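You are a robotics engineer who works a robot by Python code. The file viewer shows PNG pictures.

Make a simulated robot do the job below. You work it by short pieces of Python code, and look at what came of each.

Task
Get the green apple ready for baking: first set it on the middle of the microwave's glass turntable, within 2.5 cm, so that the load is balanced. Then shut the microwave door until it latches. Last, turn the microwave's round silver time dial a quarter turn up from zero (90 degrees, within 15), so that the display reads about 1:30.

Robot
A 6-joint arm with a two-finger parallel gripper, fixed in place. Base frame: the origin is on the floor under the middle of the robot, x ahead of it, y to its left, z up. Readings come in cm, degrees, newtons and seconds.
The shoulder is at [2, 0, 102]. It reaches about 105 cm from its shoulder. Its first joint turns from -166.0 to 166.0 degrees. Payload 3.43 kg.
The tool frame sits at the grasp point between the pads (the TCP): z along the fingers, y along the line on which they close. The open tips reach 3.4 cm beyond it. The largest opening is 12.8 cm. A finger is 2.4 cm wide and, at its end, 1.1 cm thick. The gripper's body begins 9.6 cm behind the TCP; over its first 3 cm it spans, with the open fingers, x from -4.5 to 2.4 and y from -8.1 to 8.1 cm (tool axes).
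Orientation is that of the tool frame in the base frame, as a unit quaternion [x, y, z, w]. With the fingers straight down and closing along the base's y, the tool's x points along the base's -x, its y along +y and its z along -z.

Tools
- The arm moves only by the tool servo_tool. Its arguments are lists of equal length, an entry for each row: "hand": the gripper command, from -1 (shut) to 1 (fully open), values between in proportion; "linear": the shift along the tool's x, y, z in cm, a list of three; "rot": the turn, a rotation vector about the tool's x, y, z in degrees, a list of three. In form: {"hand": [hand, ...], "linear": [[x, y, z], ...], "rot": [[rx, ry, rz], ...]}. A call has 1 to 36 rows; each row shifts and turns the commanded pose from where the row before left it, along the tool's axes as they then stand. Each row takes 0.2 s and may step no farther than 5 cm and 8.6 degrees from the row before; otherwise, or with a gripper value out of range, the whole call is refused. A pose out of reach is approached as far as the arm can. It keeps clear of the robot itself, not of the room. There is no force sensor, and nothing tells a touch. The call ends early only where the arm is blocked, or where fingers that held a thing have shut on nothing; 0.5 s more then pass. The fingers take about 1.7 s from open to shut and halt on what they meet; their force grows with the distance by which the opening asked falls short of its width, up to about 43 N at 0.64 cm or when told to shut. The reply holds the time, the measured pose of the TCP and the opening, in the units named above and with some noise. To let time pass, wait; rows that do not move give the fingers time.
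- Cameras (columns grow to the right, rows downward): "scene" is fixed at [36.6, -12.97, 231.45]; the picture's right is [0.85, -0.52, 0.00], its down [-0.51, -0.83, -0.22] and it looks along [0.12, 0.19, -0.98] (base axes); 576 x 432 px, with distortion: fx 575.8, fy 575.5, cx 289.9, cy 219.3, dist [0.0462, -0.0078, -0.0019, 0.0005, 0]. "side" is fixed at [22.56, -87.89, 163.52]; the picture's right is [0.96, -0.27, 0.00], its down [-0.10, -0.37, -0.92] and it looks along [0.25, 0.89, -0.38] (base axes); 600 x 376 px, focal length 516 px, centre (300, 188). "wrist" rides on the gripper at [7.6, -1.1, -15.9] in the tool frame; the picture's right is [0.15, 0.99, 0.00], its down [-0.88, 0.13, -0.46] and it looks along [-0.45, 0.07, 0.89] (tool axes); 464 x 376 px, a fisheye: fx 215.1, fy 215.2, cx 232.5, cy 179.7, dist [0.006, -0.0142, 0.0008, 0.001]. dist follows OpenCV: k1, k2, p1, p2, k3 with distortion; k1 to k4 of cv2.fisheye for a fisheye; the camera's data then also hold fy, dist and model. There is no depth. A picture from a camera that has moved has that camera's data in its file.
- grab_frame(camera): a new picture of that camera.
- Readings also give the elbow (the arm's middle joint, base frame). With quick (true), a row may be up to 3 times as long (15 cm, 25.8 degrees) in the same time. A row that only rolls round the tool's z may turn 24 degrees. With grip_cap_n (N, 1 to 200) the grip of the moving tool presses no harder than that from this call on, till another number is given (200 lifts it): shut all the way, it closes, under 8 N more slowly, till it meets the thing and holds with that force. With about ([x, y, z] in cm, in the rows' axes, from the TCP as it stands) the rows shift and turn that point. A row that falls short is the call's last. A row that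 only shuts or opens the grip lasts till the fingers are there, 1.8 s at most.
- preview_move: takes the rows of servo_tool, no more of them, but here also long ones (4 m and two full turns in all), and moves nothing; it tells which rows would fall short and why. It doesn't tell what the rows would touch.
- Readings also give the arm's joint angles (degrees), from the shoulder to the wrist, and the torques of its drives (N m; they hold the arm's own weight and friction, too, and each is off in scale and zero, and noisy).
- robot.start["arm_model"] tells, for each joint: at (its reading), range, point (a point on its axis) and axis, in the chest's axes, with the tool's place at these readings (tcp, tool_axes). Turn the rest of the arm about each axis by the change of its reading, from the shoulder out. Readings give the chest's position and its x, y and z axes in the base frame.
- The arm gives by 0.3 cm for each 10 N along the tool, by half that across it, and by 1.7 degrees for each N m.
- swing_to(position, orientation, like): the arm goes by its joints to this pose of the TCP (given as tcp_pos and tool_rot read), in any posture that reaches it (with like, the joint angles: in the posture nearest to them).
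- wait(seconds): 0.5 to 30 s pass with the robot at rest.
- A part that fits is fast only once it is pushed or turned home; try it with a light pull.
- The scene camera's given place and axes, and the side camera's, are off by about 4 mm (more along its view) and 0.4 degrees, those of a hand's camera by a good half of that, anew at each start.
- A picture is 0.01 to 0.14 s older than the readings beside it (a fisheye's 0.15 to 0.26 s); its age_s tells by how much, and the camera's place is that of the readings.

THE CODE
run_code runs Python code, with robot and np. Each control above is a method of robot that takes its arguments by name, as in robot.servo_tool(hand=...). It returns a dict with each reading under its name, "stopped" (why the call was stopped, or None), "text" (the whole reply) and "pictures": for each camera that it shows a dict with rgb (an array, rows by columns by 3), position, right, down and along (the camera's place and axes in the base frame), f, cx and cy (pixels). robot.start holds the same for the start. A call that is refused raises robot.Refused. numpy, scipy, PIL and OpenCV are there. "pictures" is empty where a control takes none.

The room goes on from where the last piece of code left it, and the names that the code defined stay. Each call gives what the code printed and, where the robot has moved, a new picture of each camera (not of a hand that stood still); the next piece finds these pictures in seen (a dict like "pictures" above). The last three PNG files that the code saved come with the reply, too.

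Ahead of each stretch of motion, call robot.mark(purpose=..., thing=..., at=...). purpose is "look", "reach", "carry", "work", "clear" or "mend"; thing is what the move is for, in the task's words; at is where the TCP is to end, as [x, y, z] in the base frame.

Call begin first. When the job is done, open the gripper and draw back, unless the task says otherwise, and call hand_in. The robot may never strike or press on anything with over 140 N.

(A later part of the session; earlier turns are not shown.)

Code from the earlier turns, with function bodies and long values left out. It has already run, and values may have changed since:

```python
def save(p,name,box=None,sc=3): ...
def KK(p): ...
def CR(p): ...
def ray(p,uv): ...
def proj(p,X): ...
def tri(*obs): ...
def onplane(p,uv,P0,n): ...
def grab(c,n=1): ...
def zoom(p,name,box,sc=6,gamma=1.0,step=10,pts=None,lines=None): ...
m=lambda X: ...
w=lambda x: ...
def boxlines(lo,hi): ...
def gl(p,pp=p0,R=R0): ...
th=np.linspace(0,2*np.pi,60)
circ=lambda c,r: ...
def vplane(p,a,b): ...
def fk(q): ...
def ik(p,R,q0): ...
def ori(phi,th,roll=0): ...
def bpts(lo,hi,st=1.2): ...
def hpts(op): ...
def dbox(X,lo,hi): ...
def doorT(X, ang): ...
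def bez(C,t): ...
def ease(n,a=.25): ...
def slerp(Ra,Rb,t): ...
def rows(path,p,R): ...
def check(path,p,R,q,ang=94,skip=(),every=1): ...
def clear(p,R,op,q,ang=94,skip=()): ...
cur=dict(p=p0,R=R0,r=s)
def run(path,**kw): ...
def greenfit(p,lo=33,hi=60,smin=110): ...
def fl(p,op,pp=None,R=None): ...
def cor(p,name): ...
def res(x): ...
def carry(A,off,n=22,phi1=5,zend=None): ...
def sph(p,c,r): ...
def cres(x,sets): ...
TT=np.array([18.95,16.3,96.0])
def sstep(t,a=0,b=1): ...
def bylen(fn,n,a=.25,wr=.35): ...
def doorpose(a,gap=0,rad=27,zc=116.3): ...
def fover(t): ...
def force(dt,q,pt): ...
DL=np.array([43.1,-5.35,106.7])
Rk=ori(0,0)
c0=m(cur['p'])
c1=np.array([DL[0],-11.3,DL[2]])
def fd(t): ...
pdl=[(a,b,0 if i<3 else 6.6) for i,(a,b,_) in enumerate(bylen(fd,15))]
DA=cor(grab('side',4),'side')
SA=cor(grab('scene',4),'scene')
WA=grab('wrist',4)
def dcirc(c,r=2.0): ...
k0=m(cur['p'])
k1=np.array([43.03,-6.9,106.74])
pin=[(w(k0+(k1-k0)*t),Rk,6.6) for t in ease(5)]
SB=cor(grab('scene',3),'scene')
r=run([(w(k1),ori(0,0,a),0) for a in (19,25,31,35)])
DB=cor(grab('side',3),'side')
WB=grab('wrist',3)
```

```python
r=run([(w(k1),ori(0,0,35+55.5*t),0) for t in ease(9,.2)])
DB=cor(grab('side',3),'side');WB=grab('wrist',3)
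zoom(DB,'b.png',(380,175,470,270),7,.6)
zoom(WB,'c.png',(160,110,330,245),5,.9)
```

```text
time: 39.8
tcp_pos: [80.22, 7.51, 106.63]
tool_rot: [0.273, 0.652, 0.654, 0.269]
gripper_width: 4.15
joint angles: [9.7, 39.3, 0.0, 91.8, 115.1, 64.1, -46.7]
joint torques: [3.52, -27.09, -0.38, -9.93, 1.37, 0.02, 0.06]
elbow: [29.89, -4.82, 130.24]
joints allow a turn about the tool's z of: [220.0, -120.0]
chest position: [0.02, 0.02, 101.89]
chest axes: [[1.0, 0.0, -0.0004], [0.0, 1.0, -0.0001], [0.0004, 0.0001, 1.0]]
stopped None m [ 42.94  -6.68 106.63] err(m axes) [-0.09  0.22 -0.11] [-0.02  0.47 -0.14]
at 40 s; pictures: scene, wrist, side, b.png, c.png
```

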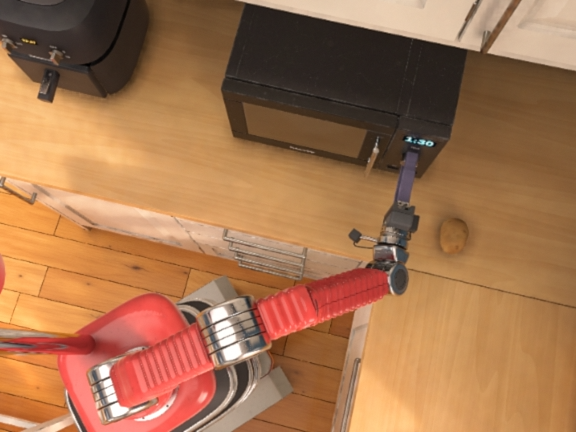

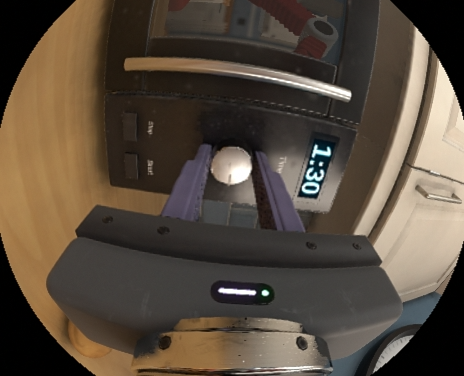

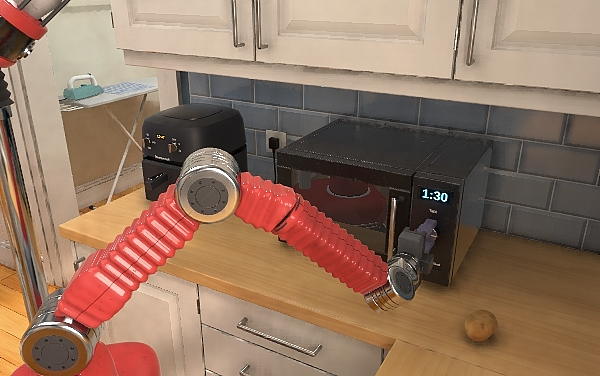

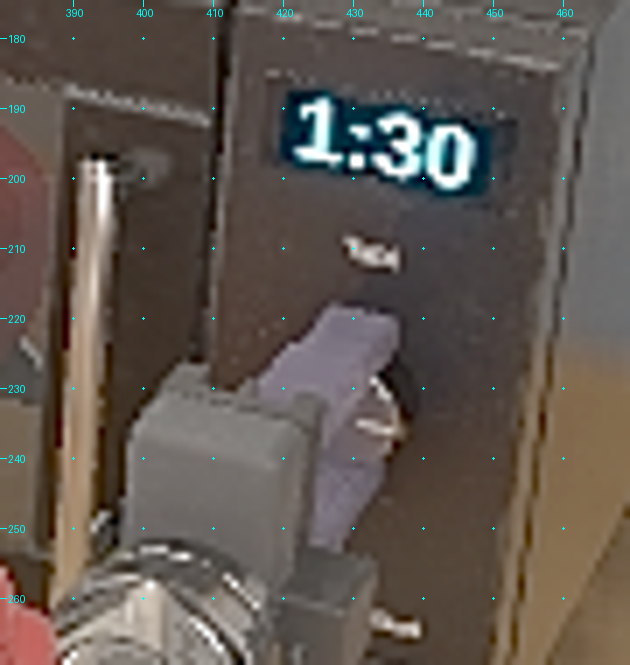

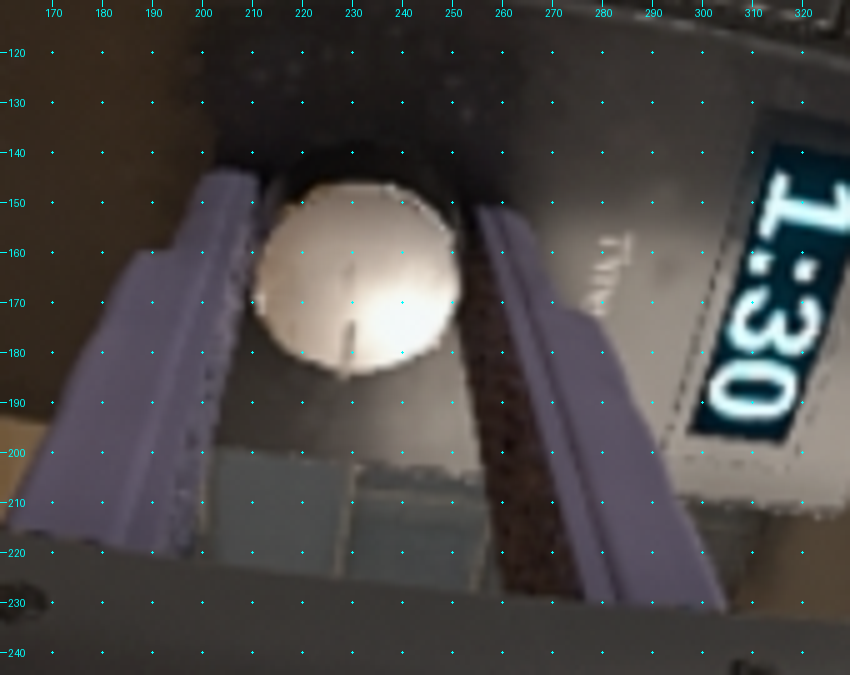

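```python
Re=cur['R']; e1=k1+[0,-15,6]
pe=[(w(k1),Re,7)]+[(w(bez([k1,k1+[0,-7,0],k1+[0,-11,1],e1],t)),Re,7 if i<2 else 12.8) for i,t in enumerate(ease(9))]
check(pe,cur['p'],cur['R'],cur['q'],ang=0,every=3)
robot.mark(purpose='clear',thing='time dial',at=w(e1).round(1).tolist())
r=run(pe)
DE=cor(grab('side',8),'side');SE=cor(grab('scene',4),'scene');WE=grab('wrist',4)
zoom(DE,'a.png',(270,150,480,300),6,.55,step=0,pts=sph(DE,w(TT+[0,0,3.9]),4.05)[::5])
zoom(WE,'b.png',(180,70,310,180),7,.7,step=0)
zoom(SE,'c.png',(210,50,470,200),5,.55,step=0)
```

```text
n 10 max step 2.35 0.0
0 [ 43.   -6.9 106.7] [ 10.  39.  92. 116.  64. -47.]  [(0.5, 'fing', 'panel'), (1.5, 'fing', 'dial'), (3.0, 'fing', 'right')]
3 [ 43.  -12.4 107.1] [ 14.  36.  99. 113.  68. -48.]  [(5.4, 'fing', 'dial'), (6.0, 'fing', 'panel'), (6.6, 'fing', 'handle')]
6 [ 43.  -18.2 109.3] [ 19.  30. 104. 109.  71. -47.]  [(9.6, 'fing', 'dial'), (9.7, 'fing', 'handle'), (10.2, 'body', 'counter2')]
9 [ 43.  -21.9 112.7] [ 23.  26. 106. 105.  73. -43.]  [(12.7, 'fing', 'handle'), (13.1, 'fing', 'dial'), (13.7, 'body', 'counter2')]
time: 42.7
tcp_pos: [69.41, -3.16, 112.5]
tool_rot: [0.277, 0.651, 0.653, 0.27]
gripper_width: 12.74
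joint angles: [22.7, 25.5, 0.0, 105.7, 105.4, 72.9, -43.1]
joint torques: [-0.04, -21.64, -0.45, -10.23, 0.79, 0.95, 0.08]
elbow: [21.28, -7.96, 135.78]
joints allow a turn about the tool's z of: [210.0, -130.0]
chest position: [0.01, 0.01, 101.89]
chest axes: [[1.0, 0.0, -0.0003], [0.0, 1.0, 0.0], [0.0003, 0.0, 1.0]]
stopped None m [ 42.99 -21.87 112.5 ] err(m axes) [-0.04  0.03 -0.24] [0.07 0.03 0.09]
at 43 s; pictures: scene, wrist, side, a.png, b.png, c.png
```

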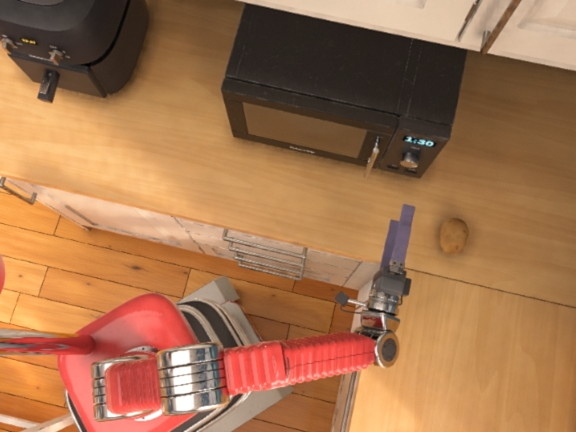

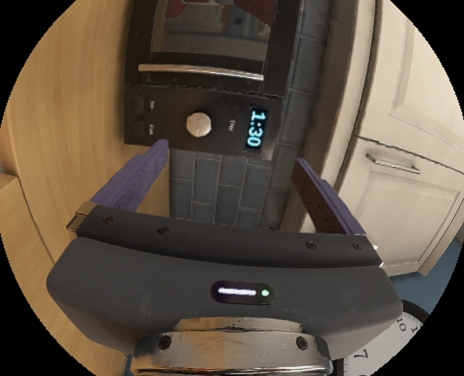

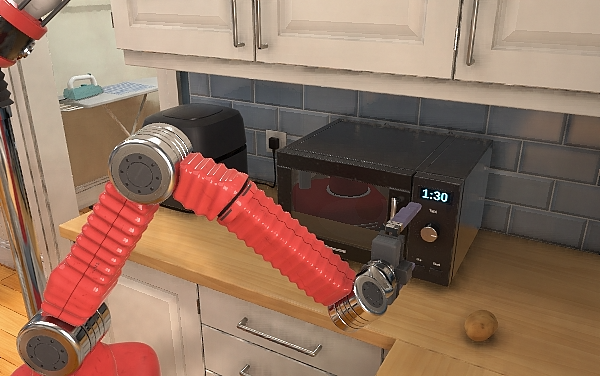

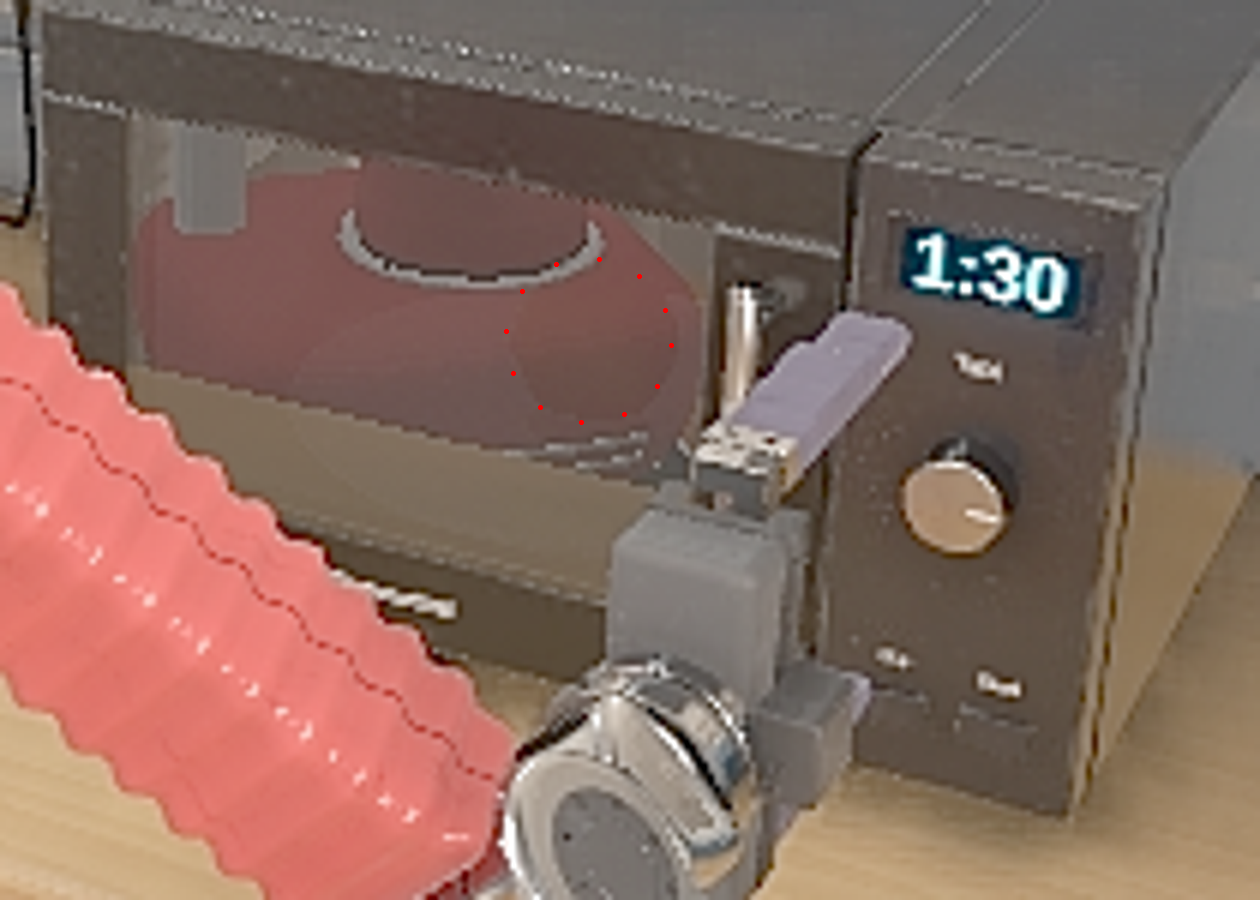

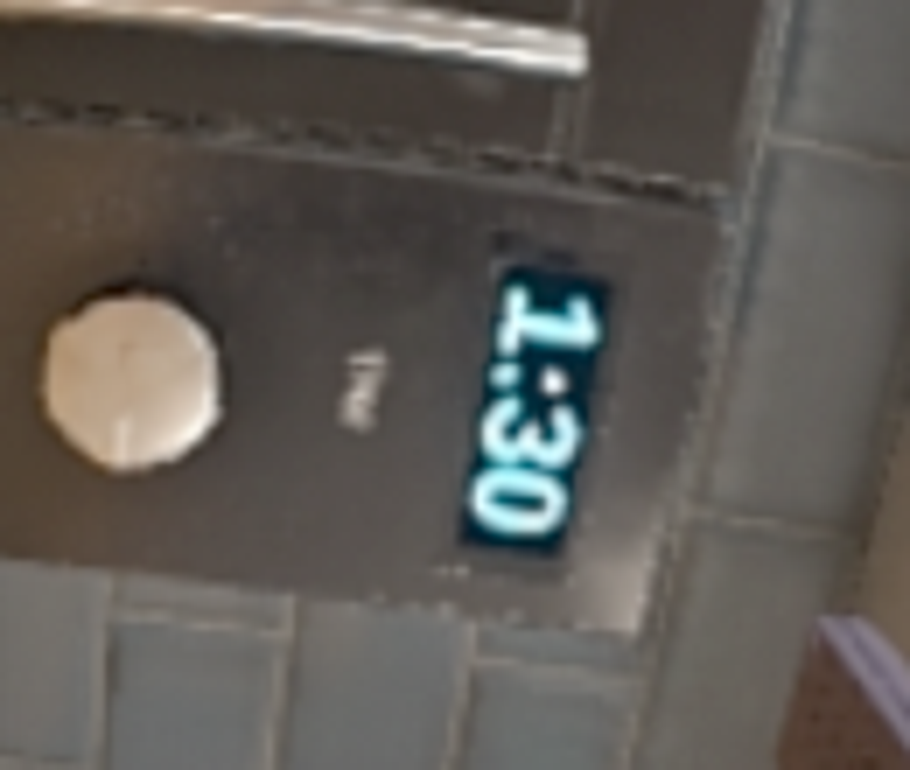

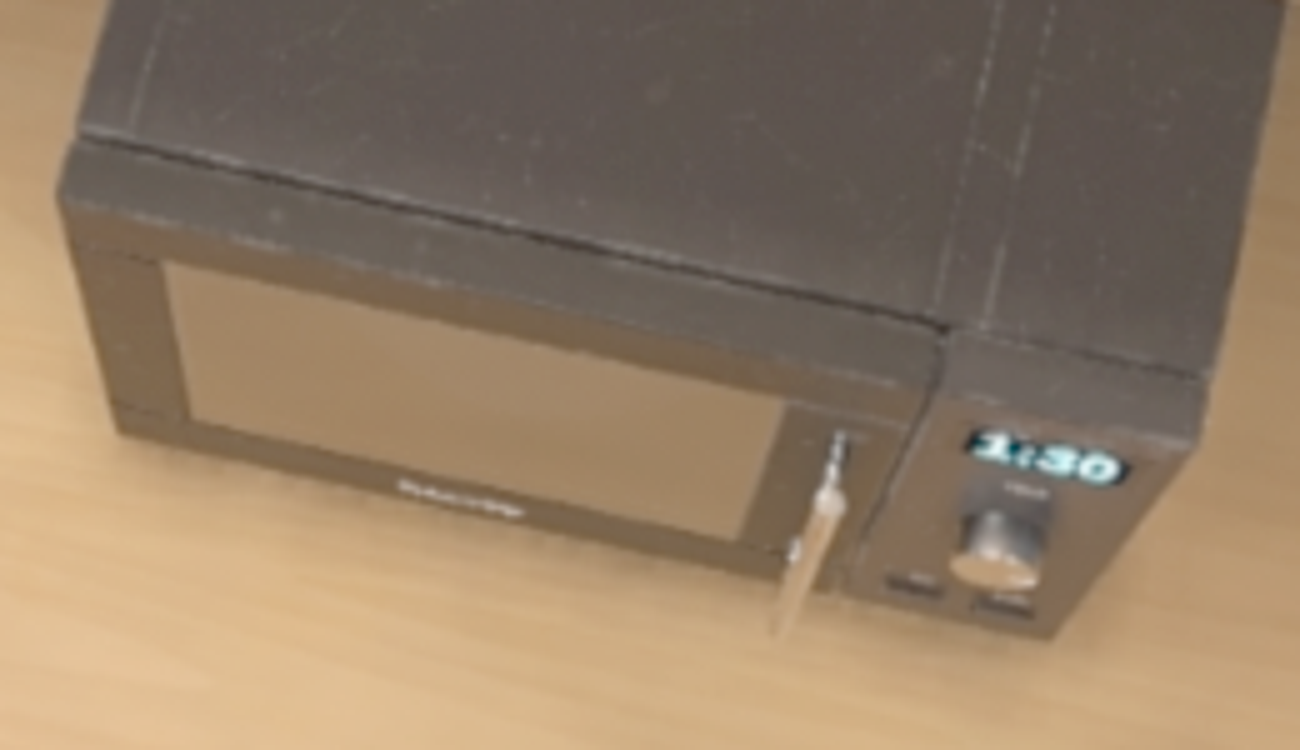

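Request:
hand_in()

```text
Handed in.
```

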